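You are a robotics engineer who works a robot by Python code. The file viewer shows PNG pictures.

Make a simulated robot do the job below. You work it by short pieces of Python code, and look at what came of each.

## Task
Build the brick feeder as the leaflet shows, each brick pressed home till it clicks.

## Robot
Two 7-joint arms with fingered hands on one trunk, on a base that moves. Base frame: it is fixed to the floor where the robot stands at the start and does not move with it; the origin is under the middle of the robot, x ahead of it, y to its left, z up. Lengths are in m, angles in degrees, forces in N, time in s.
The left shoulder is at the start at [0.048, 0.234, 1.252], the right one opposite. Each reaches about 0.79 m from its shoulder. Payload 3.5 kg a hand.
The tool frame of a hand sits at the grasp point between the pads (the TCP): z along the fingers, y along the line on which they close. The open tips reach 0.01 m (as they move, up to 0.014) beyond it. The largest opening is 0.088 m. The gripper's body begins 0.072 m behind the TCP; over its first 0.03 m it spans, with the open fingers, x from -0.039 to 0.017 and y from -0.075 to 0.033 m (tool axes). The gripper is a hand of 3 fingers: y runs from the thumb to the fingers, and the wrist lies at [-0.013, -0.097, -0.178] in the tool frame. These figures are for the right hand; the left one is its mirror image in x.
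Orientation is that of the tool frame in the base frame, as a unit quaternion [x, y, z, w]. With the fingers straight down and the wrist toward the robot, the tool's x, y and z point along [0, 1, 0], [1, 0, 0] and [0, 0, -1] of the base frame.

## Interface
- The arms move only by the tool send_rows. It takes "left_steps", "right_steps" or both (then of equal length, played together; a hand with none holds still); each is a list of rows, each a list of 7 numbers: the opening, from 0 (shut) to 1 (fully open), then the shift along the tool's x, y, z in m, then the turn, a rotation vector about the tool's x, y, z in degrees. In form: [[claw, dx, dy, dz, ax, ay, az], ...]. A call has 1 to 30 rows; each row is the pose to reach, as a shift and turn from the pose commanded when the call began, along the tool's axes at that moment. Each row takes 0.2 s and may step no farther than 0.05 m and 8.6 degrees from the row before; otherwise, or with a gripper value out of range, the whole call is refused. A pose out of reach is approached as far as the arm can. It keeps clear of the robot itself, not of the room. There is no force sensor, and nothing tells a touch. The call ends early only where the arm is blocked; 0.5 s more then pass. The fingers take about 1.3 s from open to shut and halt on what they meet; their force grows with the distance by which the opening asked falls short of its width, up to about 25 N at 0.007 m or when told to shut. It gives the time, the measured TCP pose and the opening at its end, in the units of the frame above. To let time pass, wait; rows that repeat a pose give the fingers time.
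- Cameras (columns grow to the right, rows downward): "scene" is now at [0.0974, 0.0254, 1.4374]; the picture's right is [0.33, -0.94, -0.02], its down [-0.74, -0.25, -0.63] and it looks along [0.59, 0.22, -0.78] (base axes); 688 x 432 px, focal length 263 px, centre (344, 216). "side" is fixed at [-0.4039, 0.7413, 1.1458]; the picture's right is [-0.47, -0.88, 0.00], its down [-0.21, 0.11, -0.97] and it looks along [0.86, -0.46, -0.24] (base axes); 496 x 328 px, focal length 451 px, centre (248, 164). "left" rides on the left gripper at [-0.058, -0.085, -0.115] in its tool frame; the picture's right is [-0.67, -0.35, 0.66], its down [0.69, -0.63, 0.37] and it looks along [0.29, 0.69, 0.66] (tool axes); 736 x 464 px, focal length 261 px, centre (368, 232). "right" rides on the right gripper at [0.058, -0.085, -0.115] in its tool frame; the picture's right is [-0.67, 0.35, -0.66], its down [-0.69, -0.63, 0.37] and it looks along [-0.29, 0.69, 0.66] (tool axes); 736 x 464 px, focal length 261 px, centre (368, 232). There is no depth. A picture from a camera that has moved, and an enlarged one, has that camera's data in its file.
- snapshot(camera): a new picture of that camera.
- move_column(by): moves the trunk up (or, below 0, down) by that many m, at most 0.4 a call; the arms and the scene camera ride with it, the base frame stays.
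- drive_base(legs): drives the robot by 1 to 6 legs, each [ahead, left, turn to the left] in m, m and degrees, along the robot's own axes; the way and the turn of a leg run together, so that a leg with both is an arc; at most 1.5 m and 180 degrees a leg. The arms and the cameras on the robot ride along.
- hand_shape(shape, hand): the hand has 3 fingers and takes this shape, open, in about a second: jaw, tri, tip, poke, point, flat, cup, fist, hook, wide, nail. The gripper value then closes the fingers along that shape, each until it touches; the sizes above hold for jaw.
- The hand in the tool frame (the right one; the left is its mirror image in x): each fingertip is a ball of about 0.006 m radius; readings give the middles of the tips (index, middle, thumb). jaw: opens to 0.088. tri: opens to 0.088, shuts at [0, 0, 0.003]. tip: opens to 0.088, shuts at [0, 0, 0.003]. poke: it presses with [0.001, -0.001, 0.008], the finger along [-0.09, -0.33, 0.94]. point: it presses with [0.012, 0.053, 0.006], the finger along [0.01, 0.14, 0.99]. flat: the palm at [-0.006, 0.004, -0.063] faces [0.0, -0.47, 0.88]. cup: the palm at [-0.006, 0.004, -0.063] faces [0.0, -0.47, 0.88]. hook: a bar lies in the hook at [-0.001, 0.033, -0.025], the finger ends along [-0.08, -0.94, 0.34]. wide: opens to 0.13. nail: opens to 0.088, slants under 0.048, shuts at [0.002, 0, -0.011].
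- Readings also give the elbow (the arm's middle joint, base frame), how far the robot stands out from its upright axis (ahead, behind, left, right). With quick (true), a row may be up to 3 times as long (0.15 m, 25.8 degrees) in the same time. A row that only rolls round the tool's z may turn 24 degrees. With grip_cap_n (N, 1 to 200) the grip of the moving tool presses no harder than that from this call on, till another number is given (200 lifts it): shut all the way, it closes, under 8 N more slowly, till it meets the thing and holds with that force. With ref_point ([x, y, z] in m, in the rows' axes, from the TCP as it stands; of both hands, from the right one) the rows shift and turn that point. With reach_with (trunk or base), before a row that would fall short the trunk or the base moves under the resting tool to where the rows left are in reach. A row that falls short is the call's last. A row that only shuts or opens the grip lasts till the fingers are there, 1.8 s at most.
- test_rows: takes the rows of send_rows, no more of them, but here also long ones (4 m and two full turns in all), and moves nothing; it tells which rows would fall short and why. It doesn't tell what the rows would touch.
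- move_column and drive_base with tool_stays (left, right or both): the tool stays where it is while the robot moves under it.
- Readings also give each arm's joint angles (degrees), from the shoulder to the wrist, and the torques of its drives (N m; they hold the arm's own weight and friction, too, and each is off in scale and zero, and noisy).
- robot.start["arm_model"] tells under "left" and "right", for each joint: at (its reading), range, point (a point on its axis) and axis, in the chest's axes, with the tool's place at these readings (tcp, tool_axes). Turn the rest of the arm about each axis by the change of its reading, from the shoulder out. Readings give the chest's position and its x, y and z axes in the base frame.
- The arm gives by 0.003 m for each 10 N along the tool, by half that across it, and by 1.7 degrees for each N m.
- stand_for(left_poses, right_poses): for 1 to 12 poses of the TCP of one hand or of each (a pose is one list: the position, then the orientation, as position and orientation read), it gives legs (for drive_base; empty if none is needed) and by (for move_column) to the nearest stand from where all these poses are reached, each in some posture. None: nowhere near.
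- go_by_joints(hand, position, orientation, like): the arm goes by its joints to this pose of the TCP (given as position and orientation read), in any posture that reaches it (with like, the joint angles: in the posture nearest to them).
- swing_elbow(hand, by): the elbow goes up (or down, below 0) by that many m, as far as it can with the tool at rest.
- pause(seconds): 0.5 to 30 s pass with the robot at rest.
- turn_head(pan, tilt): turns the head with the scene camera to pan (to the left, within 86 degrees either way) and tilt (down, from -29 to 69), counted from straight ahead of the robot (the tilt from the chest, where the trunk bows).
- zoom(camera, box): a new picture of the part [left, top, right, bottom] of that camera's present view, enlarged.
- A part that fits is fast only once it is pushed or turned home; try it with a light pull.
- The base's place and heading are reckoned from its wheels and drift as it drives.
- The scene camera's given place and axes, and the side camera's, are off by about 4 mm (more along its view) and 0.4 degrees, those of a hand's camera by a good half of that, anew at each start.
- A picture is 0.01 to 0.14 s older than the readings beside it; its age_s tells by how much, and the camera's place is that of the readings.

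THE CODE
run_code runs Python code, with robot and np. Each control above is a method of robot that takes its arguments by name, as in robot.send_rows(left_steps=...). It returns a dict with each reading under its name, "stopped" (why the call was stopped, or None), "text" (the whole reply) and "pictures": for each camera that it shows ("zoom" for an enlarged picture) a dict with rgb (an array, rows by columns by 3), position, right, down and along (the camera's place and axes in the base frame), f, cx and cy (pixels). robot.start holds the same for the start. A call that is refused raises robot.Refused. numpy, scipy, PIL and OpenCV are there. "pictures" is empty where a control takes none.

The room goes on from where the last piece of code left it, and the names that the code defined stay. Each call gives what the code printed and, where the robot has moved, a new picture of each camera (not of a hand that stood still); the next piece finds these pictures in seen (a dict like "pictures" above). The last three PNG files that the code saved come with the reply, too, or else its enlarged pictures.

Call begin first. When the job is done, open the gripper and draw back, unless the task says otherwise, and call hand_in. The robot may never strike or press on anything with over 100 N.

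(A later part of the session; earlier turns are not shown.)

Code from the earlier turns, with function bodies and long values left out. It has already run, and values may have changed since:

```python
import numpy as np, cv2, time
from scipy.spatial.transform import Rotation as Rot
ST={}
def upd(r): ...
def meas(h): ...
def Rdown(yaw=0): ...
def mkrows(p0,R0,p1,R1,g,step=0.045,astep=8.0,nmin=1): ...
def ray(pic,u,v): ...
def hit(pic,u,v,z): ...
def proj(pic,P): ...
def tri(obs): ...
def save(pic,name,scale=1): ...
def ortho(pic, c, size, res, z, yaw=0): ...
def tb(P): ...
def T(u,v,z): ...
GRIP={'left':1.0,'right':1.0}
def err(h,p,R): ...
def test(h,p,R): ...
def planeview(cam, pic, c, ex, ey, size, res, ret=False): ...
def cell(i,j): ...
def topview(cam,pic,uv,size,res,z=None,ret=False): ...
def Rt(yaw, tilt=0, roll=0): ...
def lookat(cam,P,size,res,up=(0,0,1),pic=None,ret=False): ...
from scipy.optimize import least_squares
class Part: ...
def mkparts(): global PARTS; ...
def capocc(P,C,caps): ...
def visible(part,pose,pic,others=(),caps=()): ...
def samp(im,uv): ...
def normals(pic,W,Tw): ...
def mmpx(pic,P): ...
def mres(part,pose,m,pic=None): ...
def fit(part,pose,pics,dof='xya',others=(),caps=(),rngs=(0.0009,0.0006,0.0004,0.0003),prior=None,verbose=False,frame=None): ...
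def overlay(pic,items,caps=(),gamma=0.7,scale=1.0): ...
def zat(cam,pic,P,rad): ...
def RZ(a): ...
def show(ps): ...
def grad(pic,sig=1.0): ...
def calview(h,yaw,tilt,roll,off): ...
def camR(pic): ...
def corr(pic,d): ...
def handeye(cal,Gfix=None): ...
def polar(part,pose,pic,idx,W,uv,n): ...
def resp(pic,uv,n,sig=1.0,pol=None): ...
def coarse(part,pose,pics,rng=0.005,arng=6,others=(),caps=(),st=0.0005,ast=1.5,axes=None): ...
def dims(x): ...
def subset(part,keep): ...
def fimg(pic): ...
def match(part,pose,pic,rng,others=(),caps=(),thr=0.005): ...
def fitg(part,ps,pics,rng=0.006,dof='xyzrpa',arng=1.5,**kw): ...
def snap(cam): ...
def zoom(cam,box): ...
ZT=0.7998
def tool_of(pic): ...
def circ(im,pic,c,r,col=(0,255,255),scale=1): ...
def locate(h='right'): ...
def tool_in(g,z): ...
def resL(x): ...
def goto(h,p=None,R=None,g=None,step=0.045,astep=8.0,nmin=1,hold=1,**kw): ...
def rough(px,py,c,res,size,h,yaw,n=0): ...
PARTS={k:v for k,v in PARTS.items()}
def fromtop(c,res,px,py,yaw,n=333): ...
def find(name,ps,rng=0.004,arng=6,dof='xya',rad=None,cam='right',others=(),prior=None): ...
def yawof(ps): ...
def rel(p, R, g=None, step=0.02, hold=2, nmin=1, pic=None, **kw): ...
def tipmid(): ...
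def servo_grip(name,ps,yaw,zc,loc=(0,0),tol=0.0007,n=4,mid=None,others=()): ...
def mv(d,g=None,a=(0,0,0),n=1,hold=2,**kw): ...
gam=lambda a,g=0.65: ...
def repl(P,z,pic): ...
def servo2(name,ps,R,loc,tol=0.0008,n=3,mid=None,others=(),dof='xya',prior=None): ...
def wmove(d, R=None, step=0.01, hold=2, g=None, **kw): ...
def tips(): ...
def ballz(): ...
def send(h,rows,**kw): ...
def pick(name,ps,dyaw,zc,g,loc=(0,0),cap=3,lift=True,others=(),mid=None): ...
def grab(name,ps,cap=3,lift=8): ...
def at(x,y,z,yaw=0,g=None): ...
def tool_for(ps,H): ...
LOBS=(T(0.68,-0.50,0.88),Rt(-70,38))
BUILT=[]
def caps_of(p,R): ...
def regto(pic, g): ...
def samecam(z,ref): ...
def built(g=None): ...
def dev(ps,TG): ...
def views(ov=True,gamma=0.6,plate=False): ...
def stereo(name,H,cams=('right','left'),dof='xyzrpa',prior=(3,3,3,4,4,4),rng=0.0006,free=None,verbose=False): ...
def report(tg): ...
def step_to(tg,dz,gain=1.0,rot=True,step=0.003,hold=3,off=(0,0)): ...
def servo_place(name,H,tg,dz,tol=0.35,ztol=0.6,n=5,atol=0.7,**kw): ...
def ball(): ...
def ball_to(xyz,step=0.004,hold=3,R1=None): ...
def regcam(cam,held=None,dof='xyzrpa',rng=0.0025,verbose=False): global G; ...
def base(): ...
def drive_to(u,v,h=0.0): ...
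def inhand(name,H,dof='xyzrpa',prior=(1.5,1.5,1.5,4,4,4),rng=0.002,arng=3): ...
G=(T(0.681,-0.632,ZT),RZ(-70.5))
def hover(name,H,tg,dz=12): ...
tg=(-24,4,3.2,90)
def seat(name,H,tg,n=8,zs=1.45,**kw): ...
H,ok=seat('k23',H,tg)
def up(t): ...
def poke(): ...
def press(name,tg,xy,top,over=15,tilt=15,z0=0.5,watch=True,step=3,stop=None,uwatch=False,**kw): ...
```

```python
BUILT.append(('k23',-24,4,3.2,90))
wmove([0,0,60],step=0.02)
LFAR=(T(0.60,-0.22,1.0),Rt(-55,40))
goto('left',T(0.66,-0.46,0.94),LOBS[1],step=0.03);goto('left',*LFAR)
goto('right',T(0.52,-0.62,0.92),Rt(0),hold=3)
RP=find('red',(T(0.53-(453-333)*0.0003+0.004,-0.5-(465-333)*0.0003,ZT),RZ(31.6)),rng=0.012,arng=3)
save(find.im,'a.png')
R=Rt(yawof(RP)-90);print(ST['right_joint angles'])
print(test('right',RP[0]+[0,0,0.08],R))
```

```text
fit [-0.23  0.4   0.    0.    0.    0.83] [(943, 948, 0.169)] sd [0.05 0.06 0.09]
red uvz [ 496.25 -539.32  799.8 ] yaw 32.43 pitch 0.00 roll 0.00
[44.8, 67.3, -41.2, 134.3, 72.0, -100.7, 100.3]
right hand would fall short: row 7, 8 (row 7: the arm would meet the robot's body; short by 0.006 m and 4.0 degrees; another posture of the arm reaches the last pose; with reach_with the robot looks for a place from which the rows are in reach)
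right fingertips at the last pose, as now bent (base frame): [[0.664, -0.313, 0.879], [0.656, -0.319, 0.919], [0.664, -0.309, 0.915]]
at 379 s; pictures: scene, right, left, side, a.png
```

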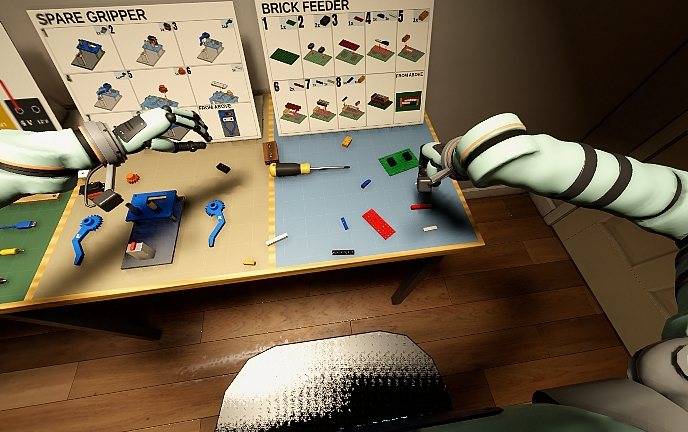

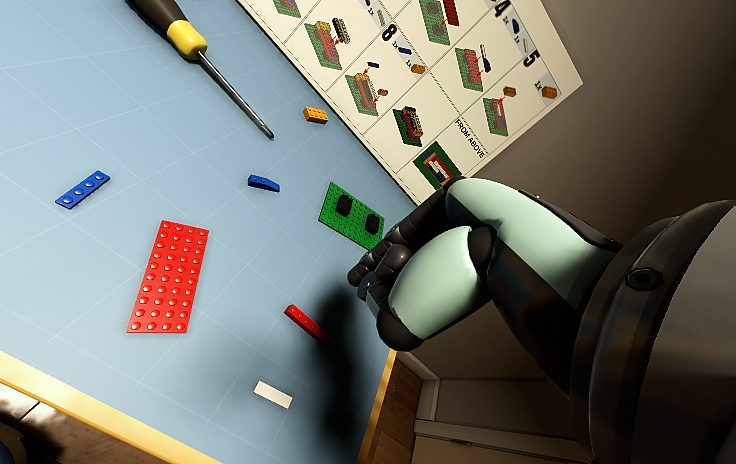

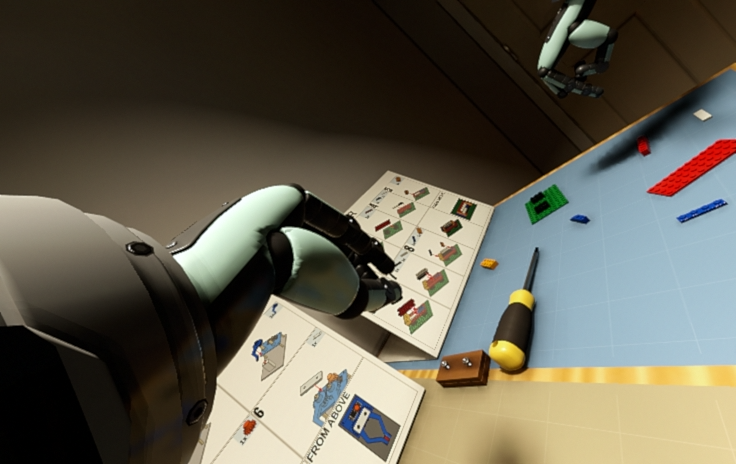

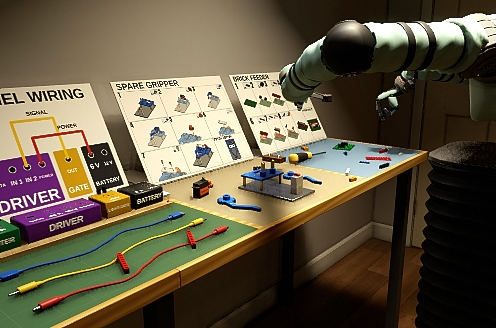

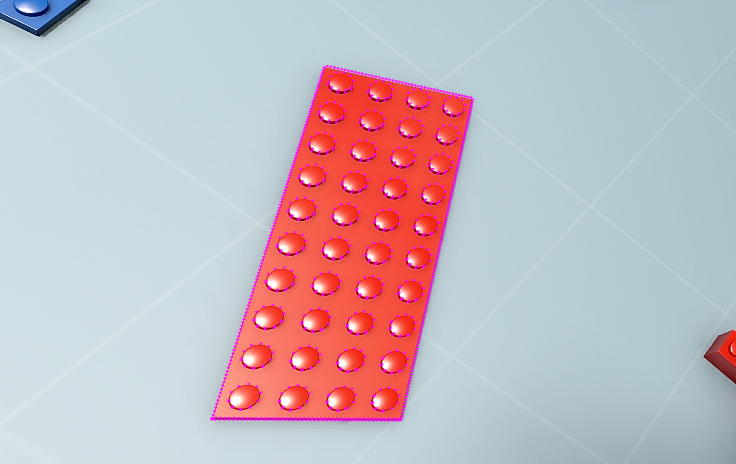

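```python
AM=robot.start['arm_model']
def fk(h,q):
    m=AM[h];R=Rot.identity();t=np.zeros(3);pts=[]
    for a0,pt,ax,qi in zip(m['at'],m['point'],m['axis'],q):
        pt=np.array(pt);pts.append(R.apply(pt)+t);r=Rot.from_rotvec(np.array(ax)/np.linalg.norm(ax)*(qi-a0),degrees=True)
        t=R.apply(pt-r.apply(pt))+t;R=R*r
    Rc=Rot.from_matrix(np.array(ST['chest axes']).T);pc=np.array(ST['chest position'])
    return pc+Rc.apply(R.apply(m['tcp'])+t),Rc*R*Rot.from_matrix(np.array(m['tool_axes']).T),[pc+Rc.apply(x) for x in pts]
p,R_,_=fk('right',ST['right_joint angles']);print(err('right',p,R_))
def iks(h,p,R,seeds):
    lo,hi=np.array(AM[h]['range']).T;out=[]
    for s in seeds:
        s=np.clip(np.array(s,float),lo+1,hi-1)
        def f(q):
            a,b,_=fk(h,q);return np.r_[(a-p)*1000,(b*R.inv()).as_rotvec(degrees=True)*3,(q[2]-s[2])*0.3,(q-s)*0.002]
        r=least_squares(f,s,bounds=(lo,hi),diff_step=1e-4,max_nfev=60)
        e=np.linalg.norm(r.fun[:6]);print(np.round(r.x,0),'err %.1f'%e,'elbow',tb(fk(h,r.x)[2][3]));out.append(r.x)
    return out
R=Rt(yawof(RP)-90)
Q=iks('right',RP[0]+[0,0,0.06],R,[[30,15,j3,100,10,-110,90] for j3 in(20,0,-20,-40,-60,-80)])
```

```text
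(array([ 2.68, -0.34, -2.  ]), array([-0.09,  0.03,  0.03]))
[  18.  -23.  -14.  115.   -8. -137.  100.] err 1.0 elbow [ 0.1974 -0.5095  0.882 ]
[  18.  -23.  -14.  115.   -8. -137.  100.] err 0.4 elbow [ 0.1968 -0.5095  0.8819]
[  21.  -12.  -20.  116.   20. -160.  126.] err 0.0 elbow [ 0.2202 -0.5578  0.8693]
[  22.  -11.  -21.  116.   25. -164.  131.] err 0.7 elbow [ 0.2233 -0.5651  0.8682]
[  22.  -10.  -21.  116.   26. -164.  132.] err 1.5 elbow [ 0.2231 -0.5663  0.8678]
[  22.  -10.  -22.  116.   26. -164.  132.] err 2.2 elbow [ 0.2229 -0.5675  0.8675]
at 379 s; pictures: none, as the robot has not moved
```

```python
goto('right',T(0.58,-0.60,0.95),Rt(0))
upd(robot.hand_shape(shape='nail',hand='right'));GRIP['right']=1
drive_to(0.07,-0.12,0);drive_to(0.07,-0.12,-25)
print(tb(meas('right')[0]),tb(meas('left')[0]),ST['stands out'])
R=Rt(yawof(RP)-90);print(test('right',RP[0]+[0,0,0.07],R))
```

```text
None (np.float64(0.07870479360925112), np.float64(-0.12693118396566377), -0.25)
None (np.float64(0.06749434364160624), np.float64(-0.11278813579622976), -25.45)
[ 0.436  -0.5086  0.9508] [ 0.6155 -0.1709  0.9971] [0.558, 0.249, 0.582, 0.525]
every row is in reach
right fingertips at the last pose, as now bent (base frame): [[0.702, -0.342, 0.868], [0.655, -0.318, 0.909], [0.622, -0.284, 0.869]]
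at 386 s; pictures: scene, right, left, side
```

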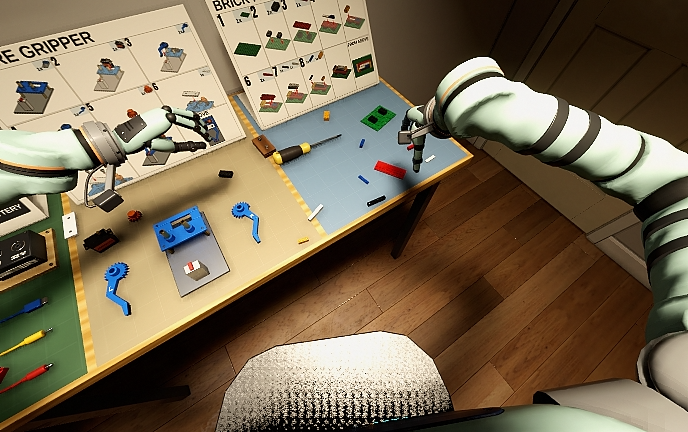

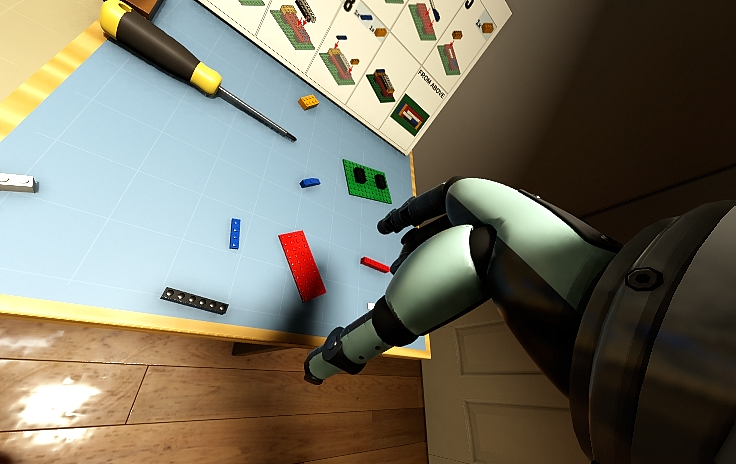

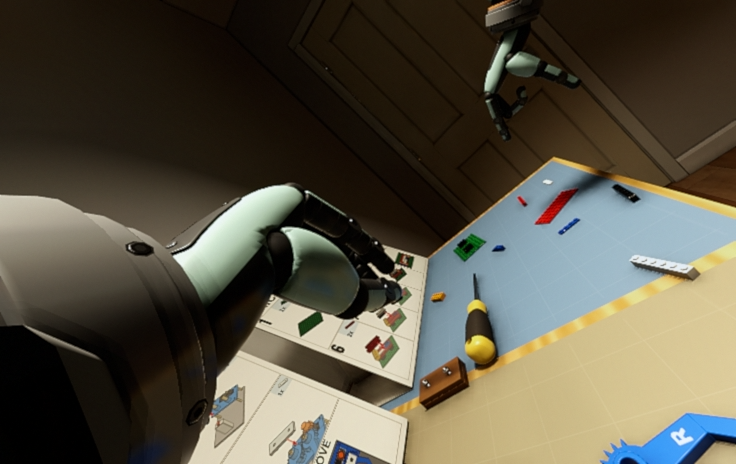

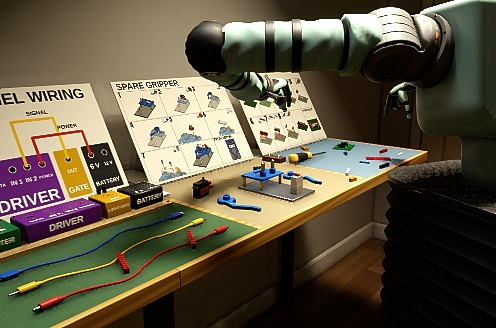

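```python
RP=find('red',RP,rng=0.014,arng=3)
R=Rt(yawof(RP)-90)
goto('right',RP[0]+[0,0,0.06],R,hold=1)
for g in(0.52,0.47,0.42,0.36,0.47):
    mv([0,0,0],g=g,hold=1);print(g,end=' ');tips()
goto('right',RP[0]+[0,0,0.018],R,hold=3,step=0.015);print(ST['right_joint angles'])
RP=find('red',RP,rng=0.004,arng=1.5,dof='xyza');i1=find.im
p,_=meas('right')
b=lookat('scene',p+[0,0,0.0],(0.09,0.09),0.09/464)
save(np.hstack([i1,gam(b)]),'a.png')
```

```text
fit [0.03 0.22 0.   0.   0.   0.  ] [(1006, 1032, 0.089)] sd [0.05 0.05 0.1 ]
red uvz [ 499.72 -542.    799.8 ] yaw 32.43 pitch 0.00 roll 0.00
0.52 393.9 0.0438 [[0.0, 0.0282, -0.0104], [-0.0076, -0.0033, -0.0393], [-0.0002, -0.0286, -0.0112]]
0.47 394.4 0.0423 [[0.0002, 0.0273, -0.0111], [-0.0081, -0.0035, -0.0405], [-0.001, -0.0271, -0.0113]]
0.42 395.4 0.0369 [[0.0005, 0.0239, -0.0099], [-0.0085, -0.0035, -0.0395], [0.0013, -0.0253, -0.0117]]
0.36 396.4 0.0314 [[0.0015, 0.0219, -0.0099], [-0.0087, -0.003, -0.0404], [0.0007, -0.0217, -0.01]]
0.47 397.2 0.0411 [[-0.0006, 0.0275, -0.0102], [-0.0087, -0.003, -0.0404], [0.0004, -0.0266, -0.0108]]
[55.2, 40.7, -53.5, 92.0, 58.4, -107.6, 121.3]
fit [ 0.15  0.13 -0.06  0.    0.    0.05] [(666, 689, 0.072)] sd [0.39 0.42 0.72 0.38]
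red uvz [ 498.87 -541.3   799.74] yaw 32.48 pitch 0.00 roll 0.00
at 399 s; pictures: scene, right, side, a.png
```

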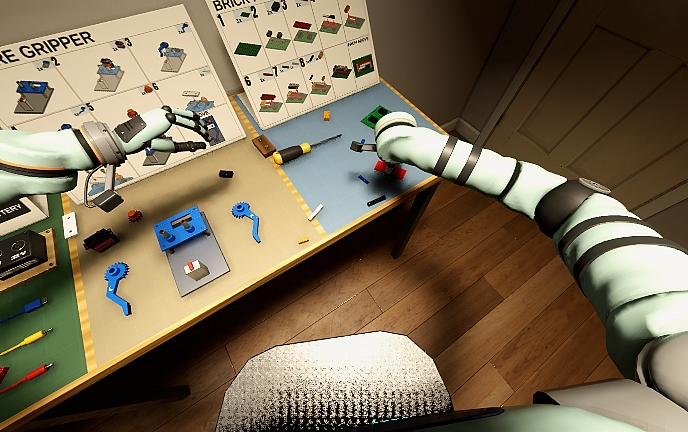

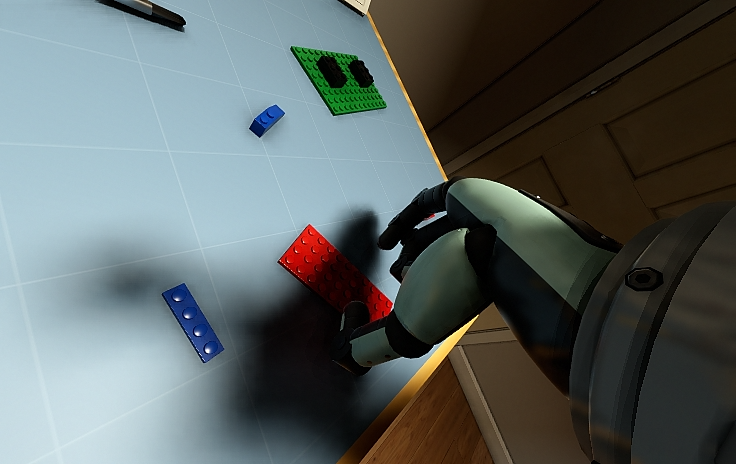

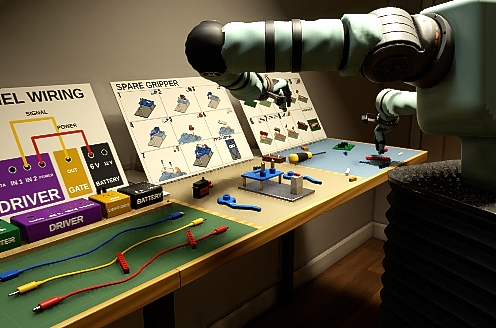

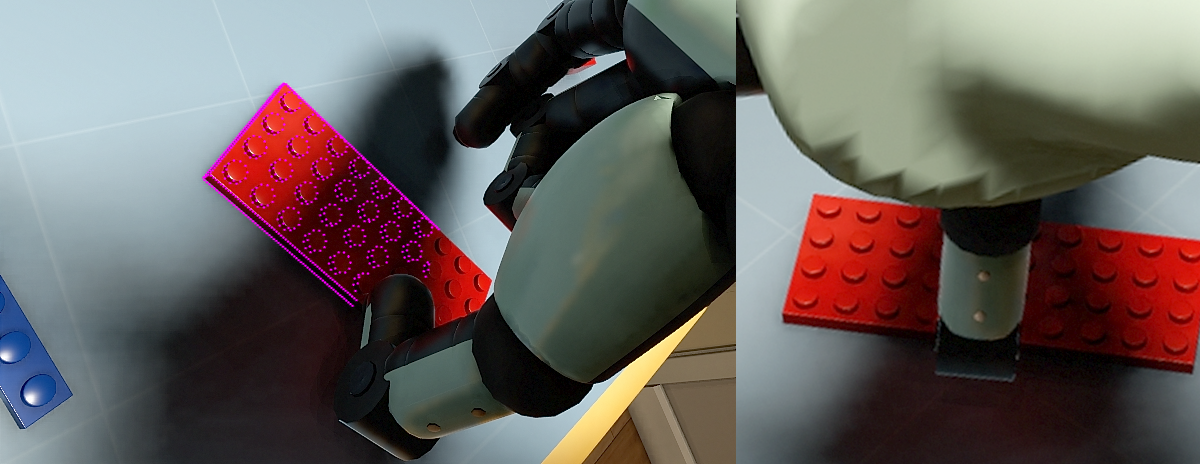

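```python
Rf=lambda ps:Rt(yawof(ps)-90)
RP=(np.r_[RP[0][:2],ZT],RP[1])
RP=servo2('red',RP,Rf,[0,0,0.0125],n=2,tol=0.0008)
def touch(name,ps,zs=(9.5,8,7,6,5)):
    z=ballz()*1000
    for zt in zs:
        mv([0,0,z-zt],n=max(1,int(abs(z-zt))),hold=2);z=zt
        g=fitg(PARTS[name],ps,[zat('right',snap('right'),ps[0],0.05 if name=='red' else 0.02)],rng=0.002,arng=0.75,dof='xyza',caps=caps_of(*tool_of(snap('right'))))
        b=ballz()*1000;print(zt,'ball z read %.1f by part %.1f'%(b,b-(g[0][2]-ZT)*1000),ST['right_fingertips'],ST['right_joint torques'])
touch('red',RP,(9.5,8,7,6))
p,_=meas('right')
a=lookat('right',p+[0,0,0.005],(0.07,0.07),0.07/600);b=lookat('side',p+[0,0,0.005],(0.07,0.07),0.07/600)
save(gam(np.hstack([a,b])),'a.png')
```

```text
fit [ 0.16  0.25  0.    0.    0.   -0.07] [(674, 689, 0.088)] sd [0.15 0.14 0.35]
red uvz [ 498.85 -541.24  799.8 ] yaw 32.42 pitch 0.00 roll 0.00
to go [-0.29 -1.83 16.58] [0.09 0.3  0.04]
fit [ 0.02  0.27  0.    0.    0.   -0.06] [(614, 633, 0.111)] sd [0.16 0.12 0.34]
red uvz [ 499.1  -540.94  799.8 ] yaw 32.36 pitch 0.00 roll 0.00
to go [ 0.69 -1.5  -0.08] [-0.03  0.03  0.06]
fit [0.27 0.14 0.   0.   0.   0.67] [(603, 630, 0.174)] sd [0.19 0.13 0.39]
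red uvz [ 498.88 -540.59  799.8 ] yaw 32.27 pitch 0.00 roll 0.00
to go [-0.12 -0.23 -0.68] [ 0.01 -0.03  0.12]
9.5 ball z read 10.1 by part 10.7 [[-0.0006, 0.0275, -0.0102], [-0.0087, -0.003, -0.0404], [0.0004, -0.0266, -0.0108]] [12.83, 3.46, 5.07, 1.83, -0.46, -0.12, 0.05]
8 ball z read 9.7 by part 8.9 [[-0.0006, 0.0275, -0.0102], [-0.0087, -0.003, -0.0404], [0.0004, -0.0266, -0.0108]] [13.4, 3.48, 5.23, 1.95, -0.38, -0.18, 0.09]
7 ball z read 8.4 by part 8.2 [[-0.0006, 0.0275, -0.0102], [-0.0087, -0.003, -0.0404], [0.0004, -0.0266, -0.0108]] [12.74, 3.37, 5.4, 1.87, -0.46, -0.16, 0.06]
6 ball z read 6.1 by part 7.0 [[-0.0006, 0.0275, -0.0102], [-0.0087, -0.003, -0.0404], [0.0004, -0.0266, -0.0108]] [13.04, 3.86, 5.22, 1.95, -0.45, -0.09, 0.05]
at 403 s; pictures: scene, right, side, a.png
```

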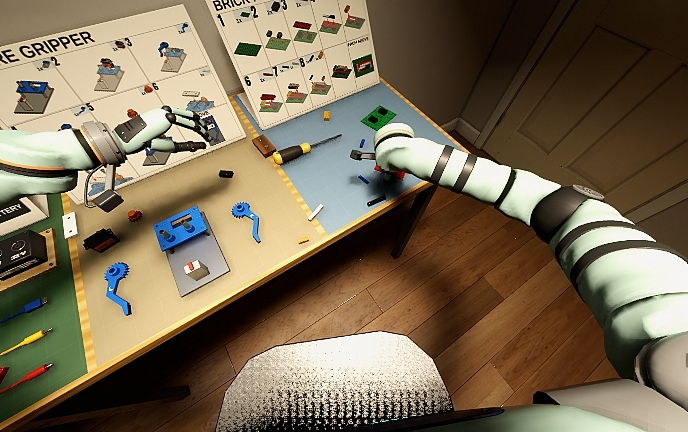

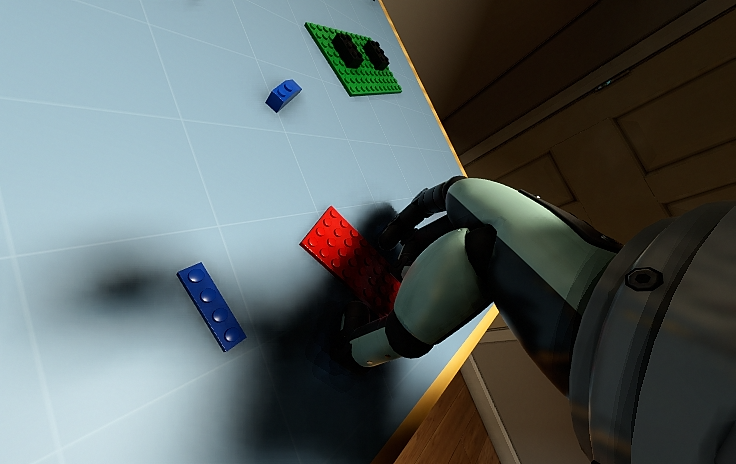

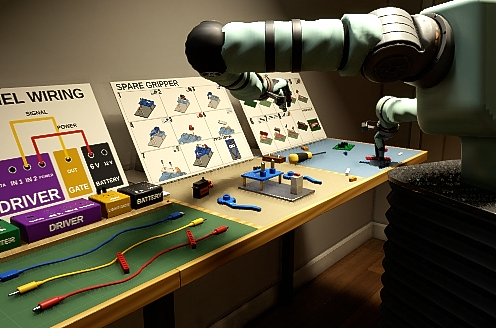

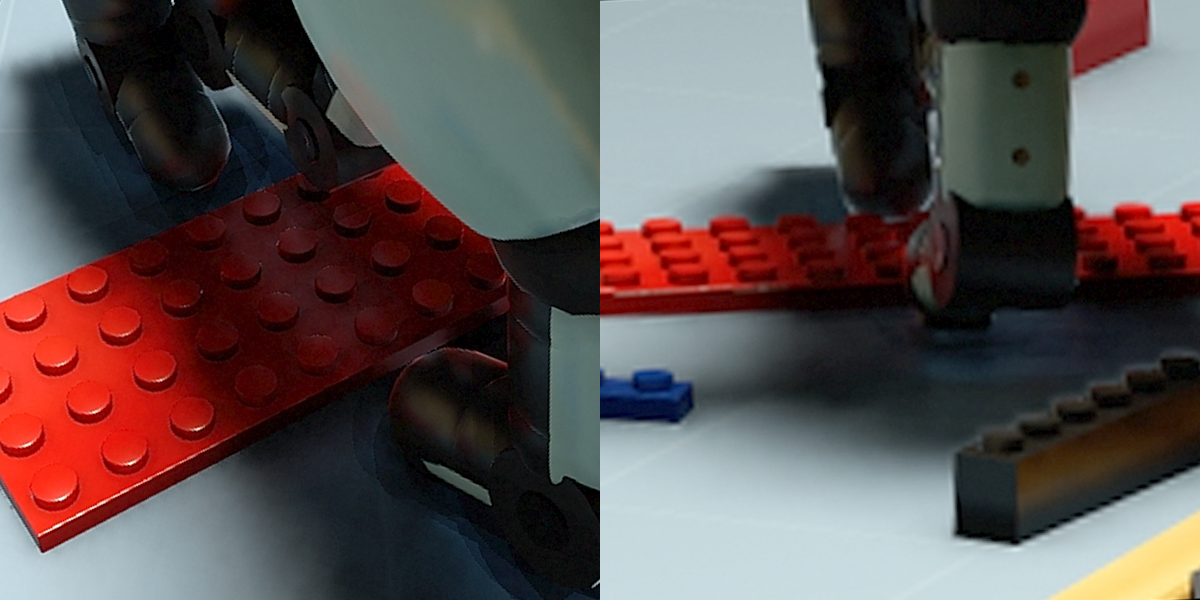

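```python
for i in range(3):
    mv([0,0,1.0],hold=2)
    g=fitg(PARTS['red'],RP,[zat('right',snap('right'),RP[0],0.05)],rng=0.002,arng=0.75,dof='xyza',caps=caps_of(*tool_of(snap('right'))))
    b=ballz()*1000;print('ball z read %.1f by part %.1f'%(b,b-(g[0][2]-ZT)*1000),ST['right_fingertips'],ST['right_joint torques'])
    if ST['right_joint torques'][5]<-0.25: break
```

```text
ball z read 8.6 by part 7.0 [[-0.0005, 0.0267, -0.0111], [-0.0087, -0.003, -0.0404], [0.0004, -0.0266, -0.0108]] [11.35, 3.46, 4.35, 1.4, -0.07, -0.08, 0.01]
ball z read 8.4 by part 6.9 [[-0.0005, 0.0267, -0.0111], [-0.0087, -0.003, -0.0404], [0.0004, -0.0266, -0.0108]] [11.0, 3.89, 4.12, 1.43, 0.01, -0.05, -0.01]
ball z read 9.1 by part 7.5 [[0.001, 0.0268, -0.0115], [-0.0087, -0.003, -0.0404], [0.0012, -0.0267, -0.0118]] [9.49, 3.37, 3.28, 1.3, 0.43, -0.03, -0.05]
at 406 s; pictures: scene, side, 1208_zoom.png, 1213_zoom.png, 1218_zoom.png
```

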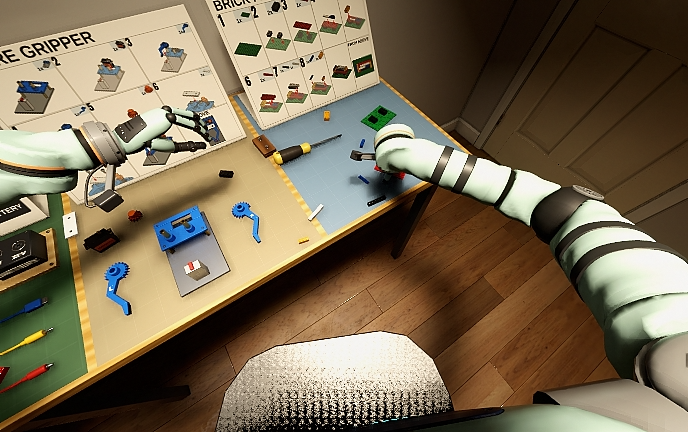

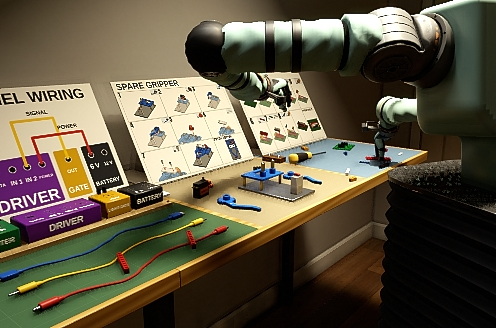

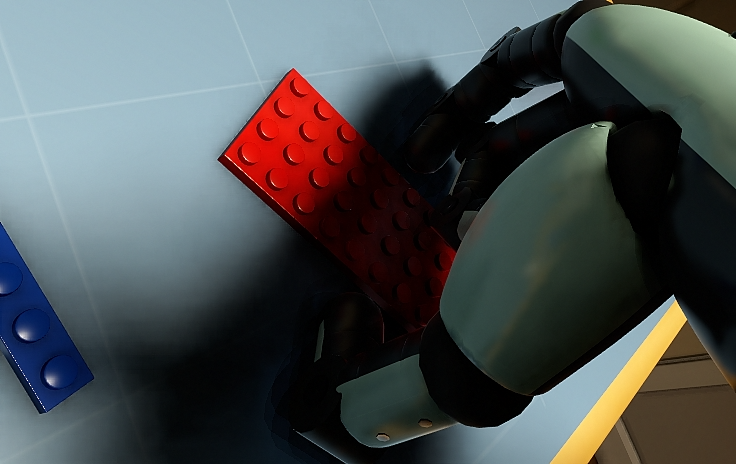

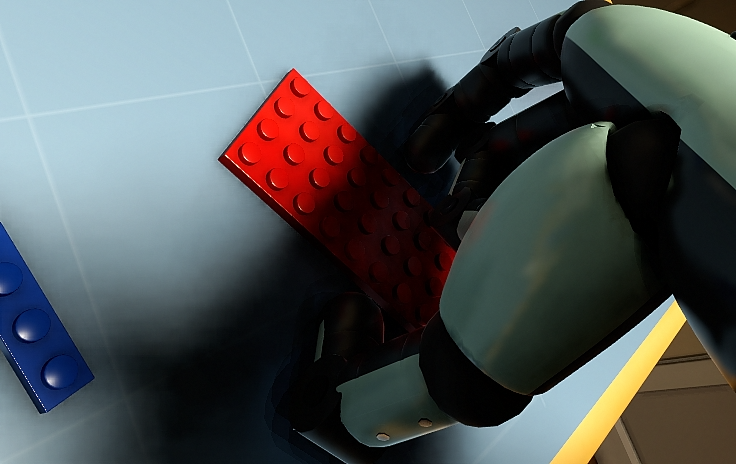

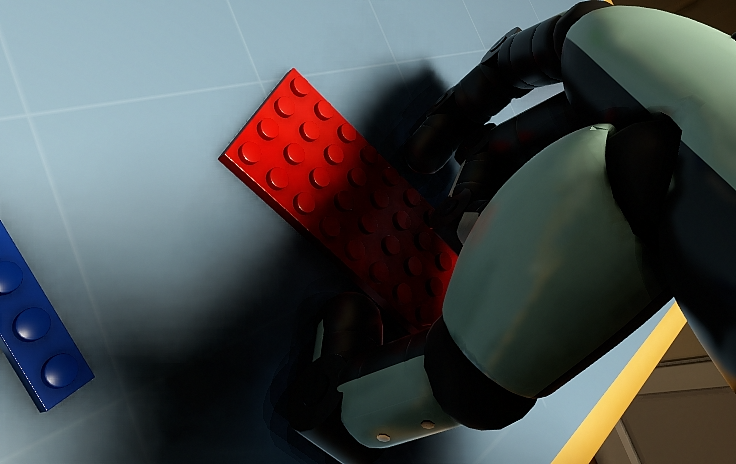

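```python
mv([0,0,-1.8],hold=2);print(ST['right_joint torques'])
RP=find('red',RP,rng=0.002,arng=0.75)
mv([0,0,0],g=0.0,hold=1,grip_cap_n=5);tips()
p,Rr=tool_of(snap('right'));H=(Rr.inv().apply(RP[0]-p),Rr.inv()*RP[1]);print('expected in hand',H[0]*1000)
a=lookat('right',p+[0,0,0.005],(0.07,0.07),0.07/464)
mv([0,0,-8],n=1,hold=3);tips()
H=inhand('red',H,prior=(1.5,1.5,1.5,5,5,5))
p,_=meas('right');b=lookat('side',p+[0,0,0.005],(0.1,0.07),0.07/464)
save(np.hstack([gam(a),gam(b)]),'a.png');save(find.im,'b.png')
```

```text
[10.31, 2.24, 3.51, 1.41, 0.21, 0.31, 0.0]
fit [0.12 0.28 0.   0.   0.   0.12] [(607, 633, 0.157)] sd [0.18 0.13 0.37]
red uvz [ 499.74 -542.8   799.8 ] yaw 32.39 pitch 0.00 roll 0.00
408.4 0.0267 [[0.0012, 0.0192, -0.0109], [-0.0076, -0.0034, -0.0451], [0.0008, -0.0217, -0.0109]]
expected in hand [-1.23    3.3021 -4.5875]
409.3 0.0259 [[0.0017, 0.0182, -0.0099], [-0.0081, -0.0028, -0.0479], [0.0008, -0.0217, -0.0109]]
in hand [ 0.97  4.55 -4.41] by tips [  4.85  -1.75 -11.78] grip height -1.4 uvz [ 500.84 -541.78  806.67] yaw 30.49 pitch -1.68 roll 1.86
at 409 s; pictures: scene, right, side, a.png, b.png
```

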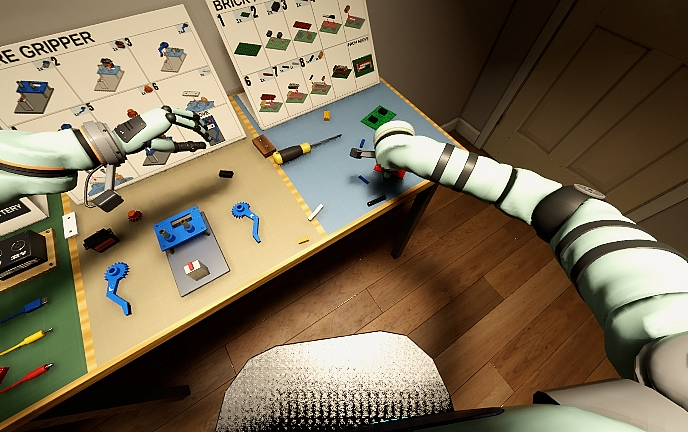

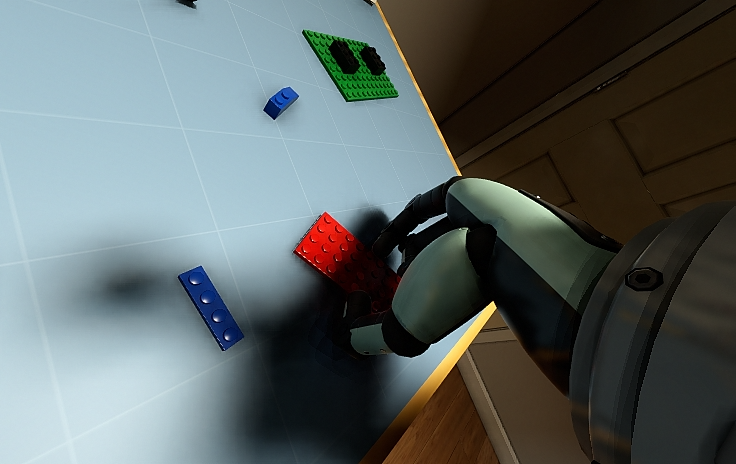

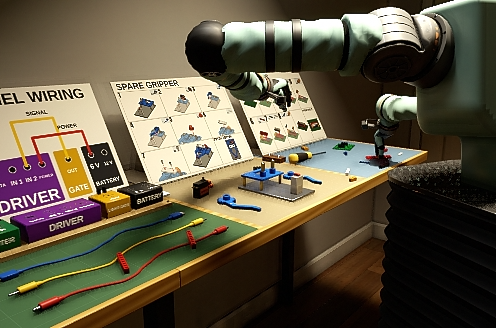

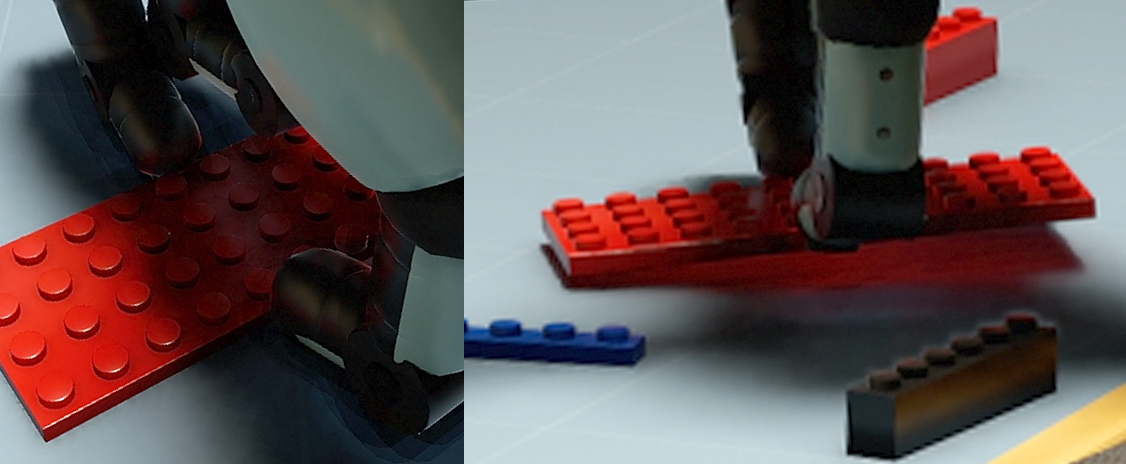

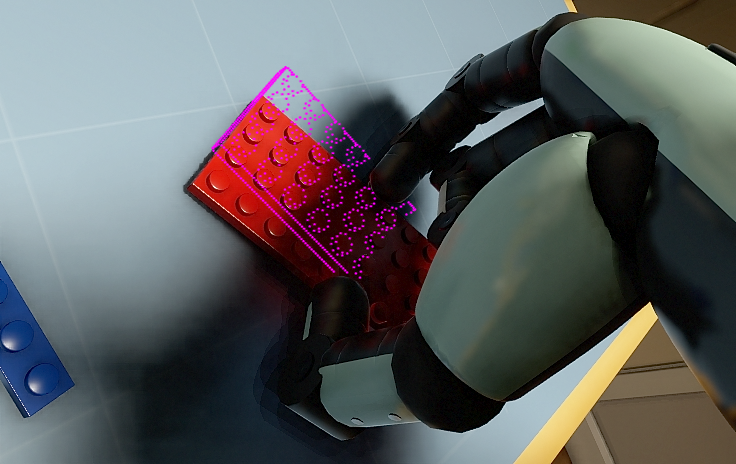

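```python
def inhand2(name,H,pitches=(-12,-9,-6,-3,0,3,6,9,12),rng=0.004,arng=4.5,prior=(2,2,2,6,6,6)):
    q=PARTS[name];pic=snap('right');p,R=tool_of(pic);ps=(p+R.apply(H[0]),R*H[1])
    z=zat('right',pic,ps[0]+ps[1].apply([0,0,q.h/2]),np.hypot(q.a,q.b)+0.008);p,R=tool_of(z);caps=caps_of(p,R);best=(-1,None)
    for a in pitches:
        Rr=Rot.from_euler('y',a,degrees=True);tm=tipmid();h=tm+Rr.apply(H[0]-tm);ps=(p+R.apply(h),R*Rr*H[1])
        g=coarse(q,ps,[z],rng=rng,arng=arng,caps=caps,st=0.0006,axes=[R.apply([1,0,0]),R.apply([0,1,0])])
        if coarse.score>best[0]: best=(coarse.score,g)
    g=fitg(q,best[1],[z],rng=0,dof='xyzrpa',caps=caps,prior=prior,verbose=True)
    find.z=z;find.caps=caps;find.im=overlay(z,[(q,g)],caps);inhand.ps=g
    H=(R.inv().apply(g[0]-p),R.inv()*g[1]);print('in hand',np.round(H[0]*1000,2),'up',np.round(H[1].apply([0,0,1]),3),show(g));return H
H0=(np.array([0.0,-0.0012,-0.0042]),Rr.inv()*RP[1])
H=inhand2('red',H0);i1=find.im
mv([0,0,-8],n=1,hold=3);tips()
H=inhand2('red',H,pitches=(-6,-3,0,3,6),rng=0.002,arng=1.5)
upd(robot.pause(seconds=2));H=inhand2('red',H,pitches=(-3,0,3),rng=0.001,arng=1.5)
p,_=meas('right');b=lookat('side',p+[0,0,0.0],(0.1,0.07),0.07/464)
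save(np.hstack([find.im,gam(b)]),'a.png')
```

```text
fit [-0.31 -0.17 -0.16  1.37 -0.3   0.45] [(518, 575, 0.139)] sd [0.57 0.6  0.98 0.95 0.73 0.41]
in hand [-0.16 -2.35 -4.21] up [ 0.084  0.009 -0.996] uvz [ 496.19 -536.56  806.47] yaw 32.83 pitch 4.74 roll 0.53
410.2 0.0259 [[0.0017, 0.0182, -0.0099], [-0.0081, -0.0028, -0.0479], [0.0008, -0.0217, -0.0109]]
fit [ 0.05 -0.16 -0.01  0.65 -0.67  1.22] [(534, 575, 0.127)] sd [0.55 0.59 0.97 0.95 0.72 0.37]
in hand [-0.19 -2.42 -4.28] up [ 0.12   0.007 -0.993] uvz [ 497.   -537.11  814.17] yaw 32.61 pitch 6.87 roll 0.41
fit [-0.19 -0.13 -0.17 -0.04 -0.09  0.02] [(528, 576, 0.124)] sd [0.55 0.58 0.97 0.94 0.72 0.37]
in hand [-0.2  -2.3  -4.11] up [ 0.12   0.005 -0.993] uvz [ 496.96 -537.17  813.99] yaw 32.61 pitch 6.84 roll 0.31
at 412 s; pictures: scene, right, side, a.png
```

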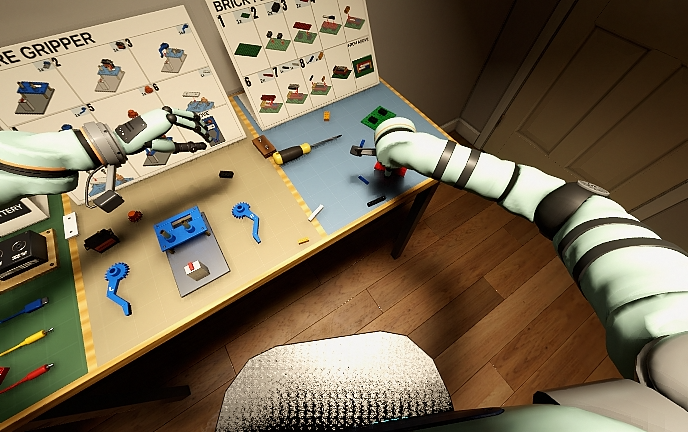

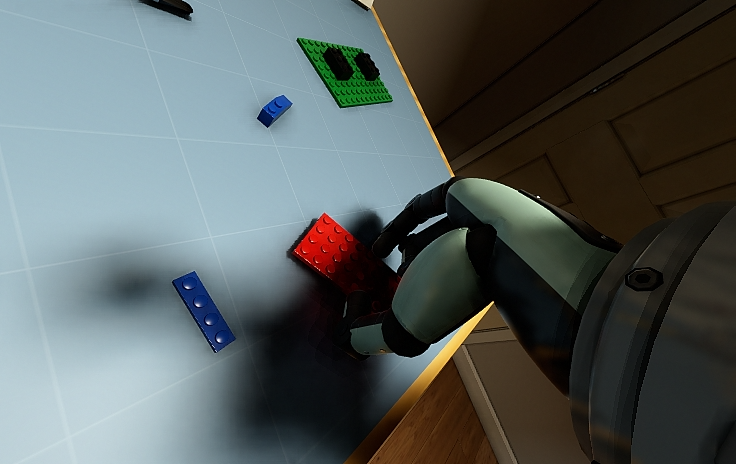

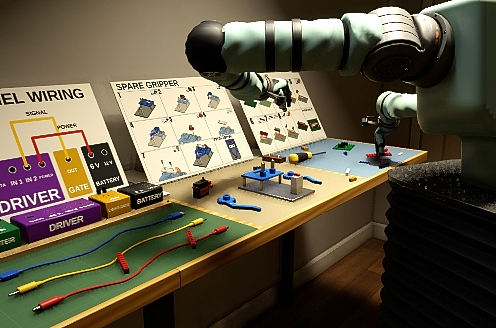

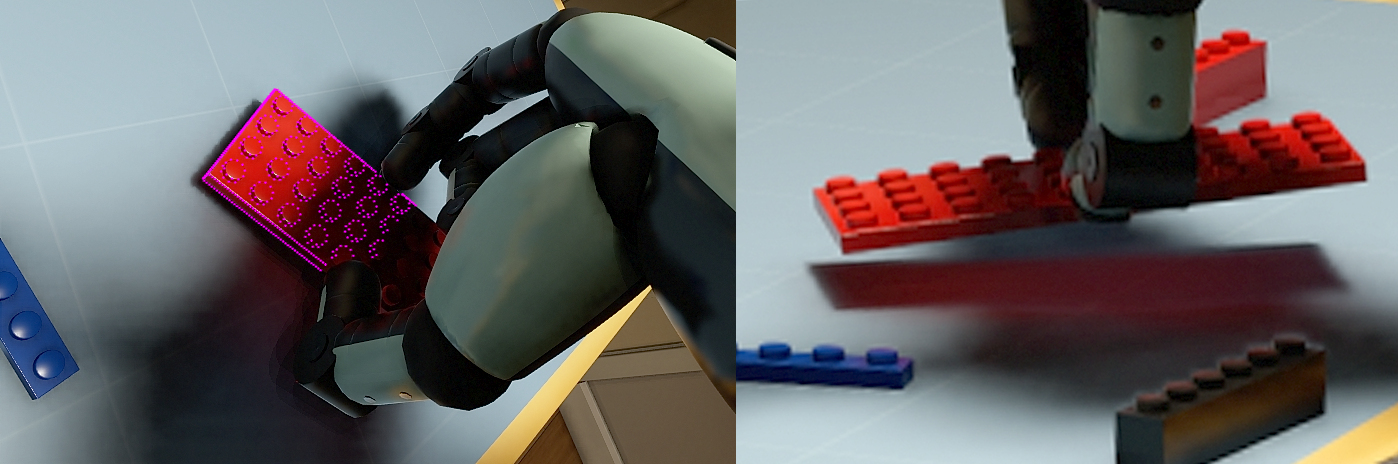

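```python
mv([0,0,-64],n=8,hold=1);tips()
goto('right',T(0.50,-0.52,0.89),Rt(-35),step=0.02,astep=4);tips()
drive_to(0.075,-0.12,0);drive_to(0.08,-0.41,0);tips()
print(tb(meas('right')[0]),tb(meas('left')[0]))
H=inhand2('red',H,pitches=(-3,0,3),rng=0.001,arng=1.5)
goto('right',T(0.66,-0.69,0.88),Rt(17),step=0.02,astep=4,hold=2)
regcam('right',lambda p,R:(PARTS['red'],(p+R.apply(H[0]),R*H[1])));print(show(G))
```

```text
414.2 0.0259 [[0.0017, 0.0182, -0.0099], [-0.0081, -0.0028, -0.0479], [0.0008, -0.0217, -0.0109]]
415.8 0.0258 [[0.0017, 0.0182, -0.0099], [-0.0081, -0.0028, -0.0479], [0.0008, -0.0217, -0.0109]]
None (np.float64(0.07438127814052721), np.float64(-0.11762757101199331), -0.05000000000000071)
None (np.float64(0.08106827748305068), np.float64(-0.41250641738757365), 0.25)
419.8 0.0258 [[0.0017, 0.0182, -0.0099], [-0.0081, -0.0028, -0.0479], [0.0008, -0.0217, -0.0109]]
[ 0.6441 -0.5858  0.8889] [ 0.5968 -0.2221  0.9984]
fit [ 0.2  -0.06 -0.06 -1.11  0.11  0.24] [(491, 521, 0.136)] sd [0.77 0.07 0.98 0.66 0.78 0.38]
in hand [-0.43 -2.52 -4.14] up [ 0.19   0.01  -0.982] uvz [ 642.58 -585.55  894.6 ] yaw 80.74 pitch 10.87 roll 0.72
base now uvz [ 678.18 -636.86  799.8 ] yaw -72.83 pitch 0.00 roll 0.00
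uvz [ 678.18 -636.86  799.8 ] yaw -72.83 pitch 0.00 roll 0.00
at 423 s; pictures: scene, right, left, side, 1251_zoom.png, 1254_zoom.png
```

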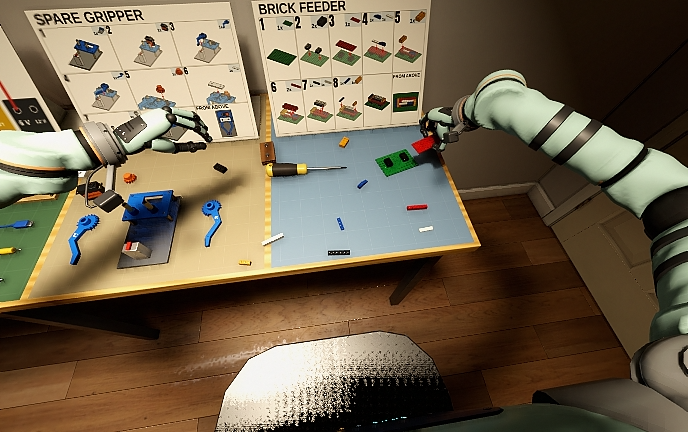

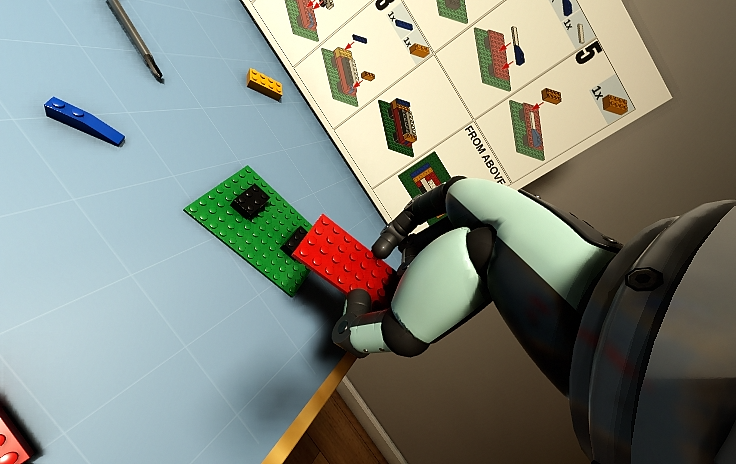

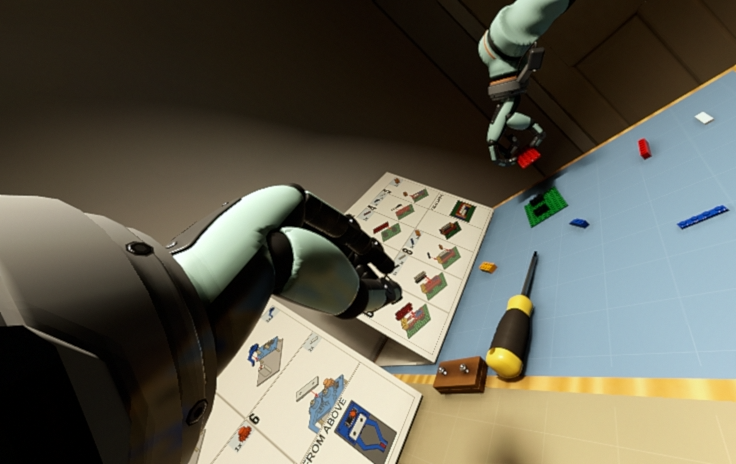

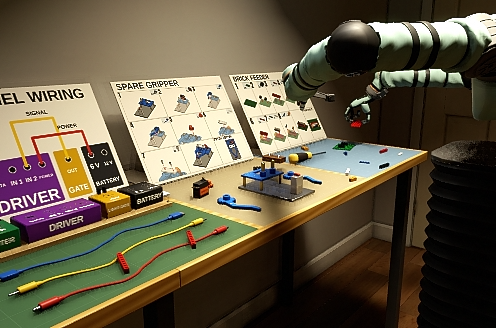

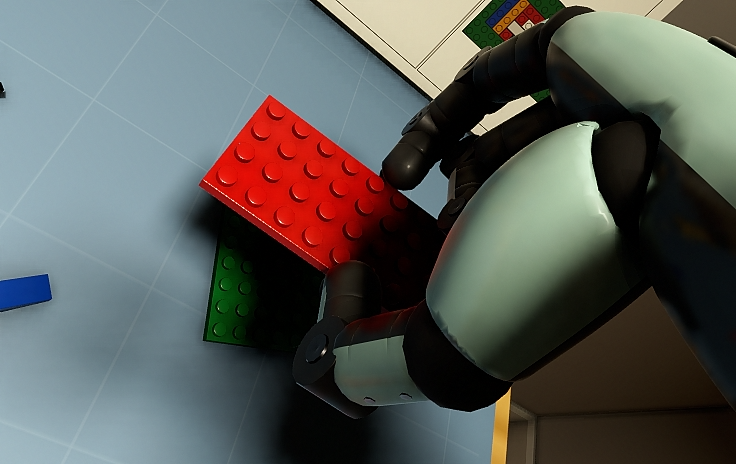

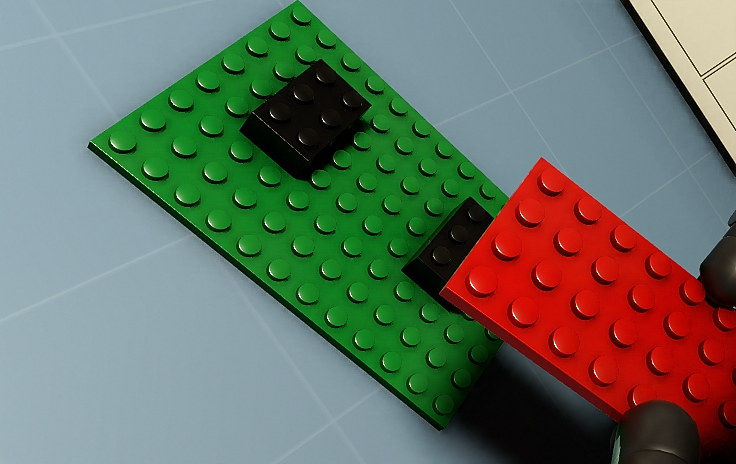

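```python
tg=(0,0,12.8,180)
H=inhand2('red',H,pitches=(-3,0,3,6),rng=0.001,arng=1.5)
hover('red',H,tg,13)
def left_in():
    goto('left',T(0.66,-0.46,0.94),LOBS[1]);goto('left',*LOBS,step=0.02,hold=3)
def left_out():
    goto('left',T(0.66,-0.46,0.94),LOBS[1],step=0.03);goto('left',*LFAR)
left_in()
H=inhand2('red',H,pitches=(-3,0,3,6),rng=0.001,arng=1.5)
H=stereo('red',H,rng=0.0012);report(tg);tips()
save(np.vstack([views(plate=True),views()]),'a.png')
```

```text
fit [-0.09 -0.16 -0.37  2.9   1.42  1.24] [(504, 530, 0.111)] sd [0.68 0.37 0.95 0.66 0.9  0.54]
in hand [-0.3  -1.9  -3.77] up [ 0.136 -0.006 -0.991] uvz [ 659.08 -692.36  883.8 ] yaw 108.45 pitch 7.64 roll -0.38
fit [-0.24 -0.3  -0.12 -0.05 -1.37  1.2 ] [(214, 485, 0.336)] sd [0.73 0.6  1.12 2.46 2.76 1.06]
in hand [-0.4  -3.27 -3.5 ] up [ 0.099 -0.022 -0.995] uvz [ 677.   -639.85  823.19] yaw 109.82 pitch -2.18 roll -0.97
base now uvz [ 674.81 -632.85  799.8 ] yaw -73.05 pitch 0.00 roll 0.00
dev [ 7.18 -0.58 12.34] rot [2.06 2.08 3.65] | hand [-0.18 -3.93 -4.14] [0.38, 0.31] j1 12.8 j6 0.30
430.2 0.0 [[0.0043, 0.002, -0.0113], [-0.0069, -0.002, -0.0486], [0.0015, -0.0044, -0.0117]]
at 430 s; pictures: scene, right, left, side, a.png
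```

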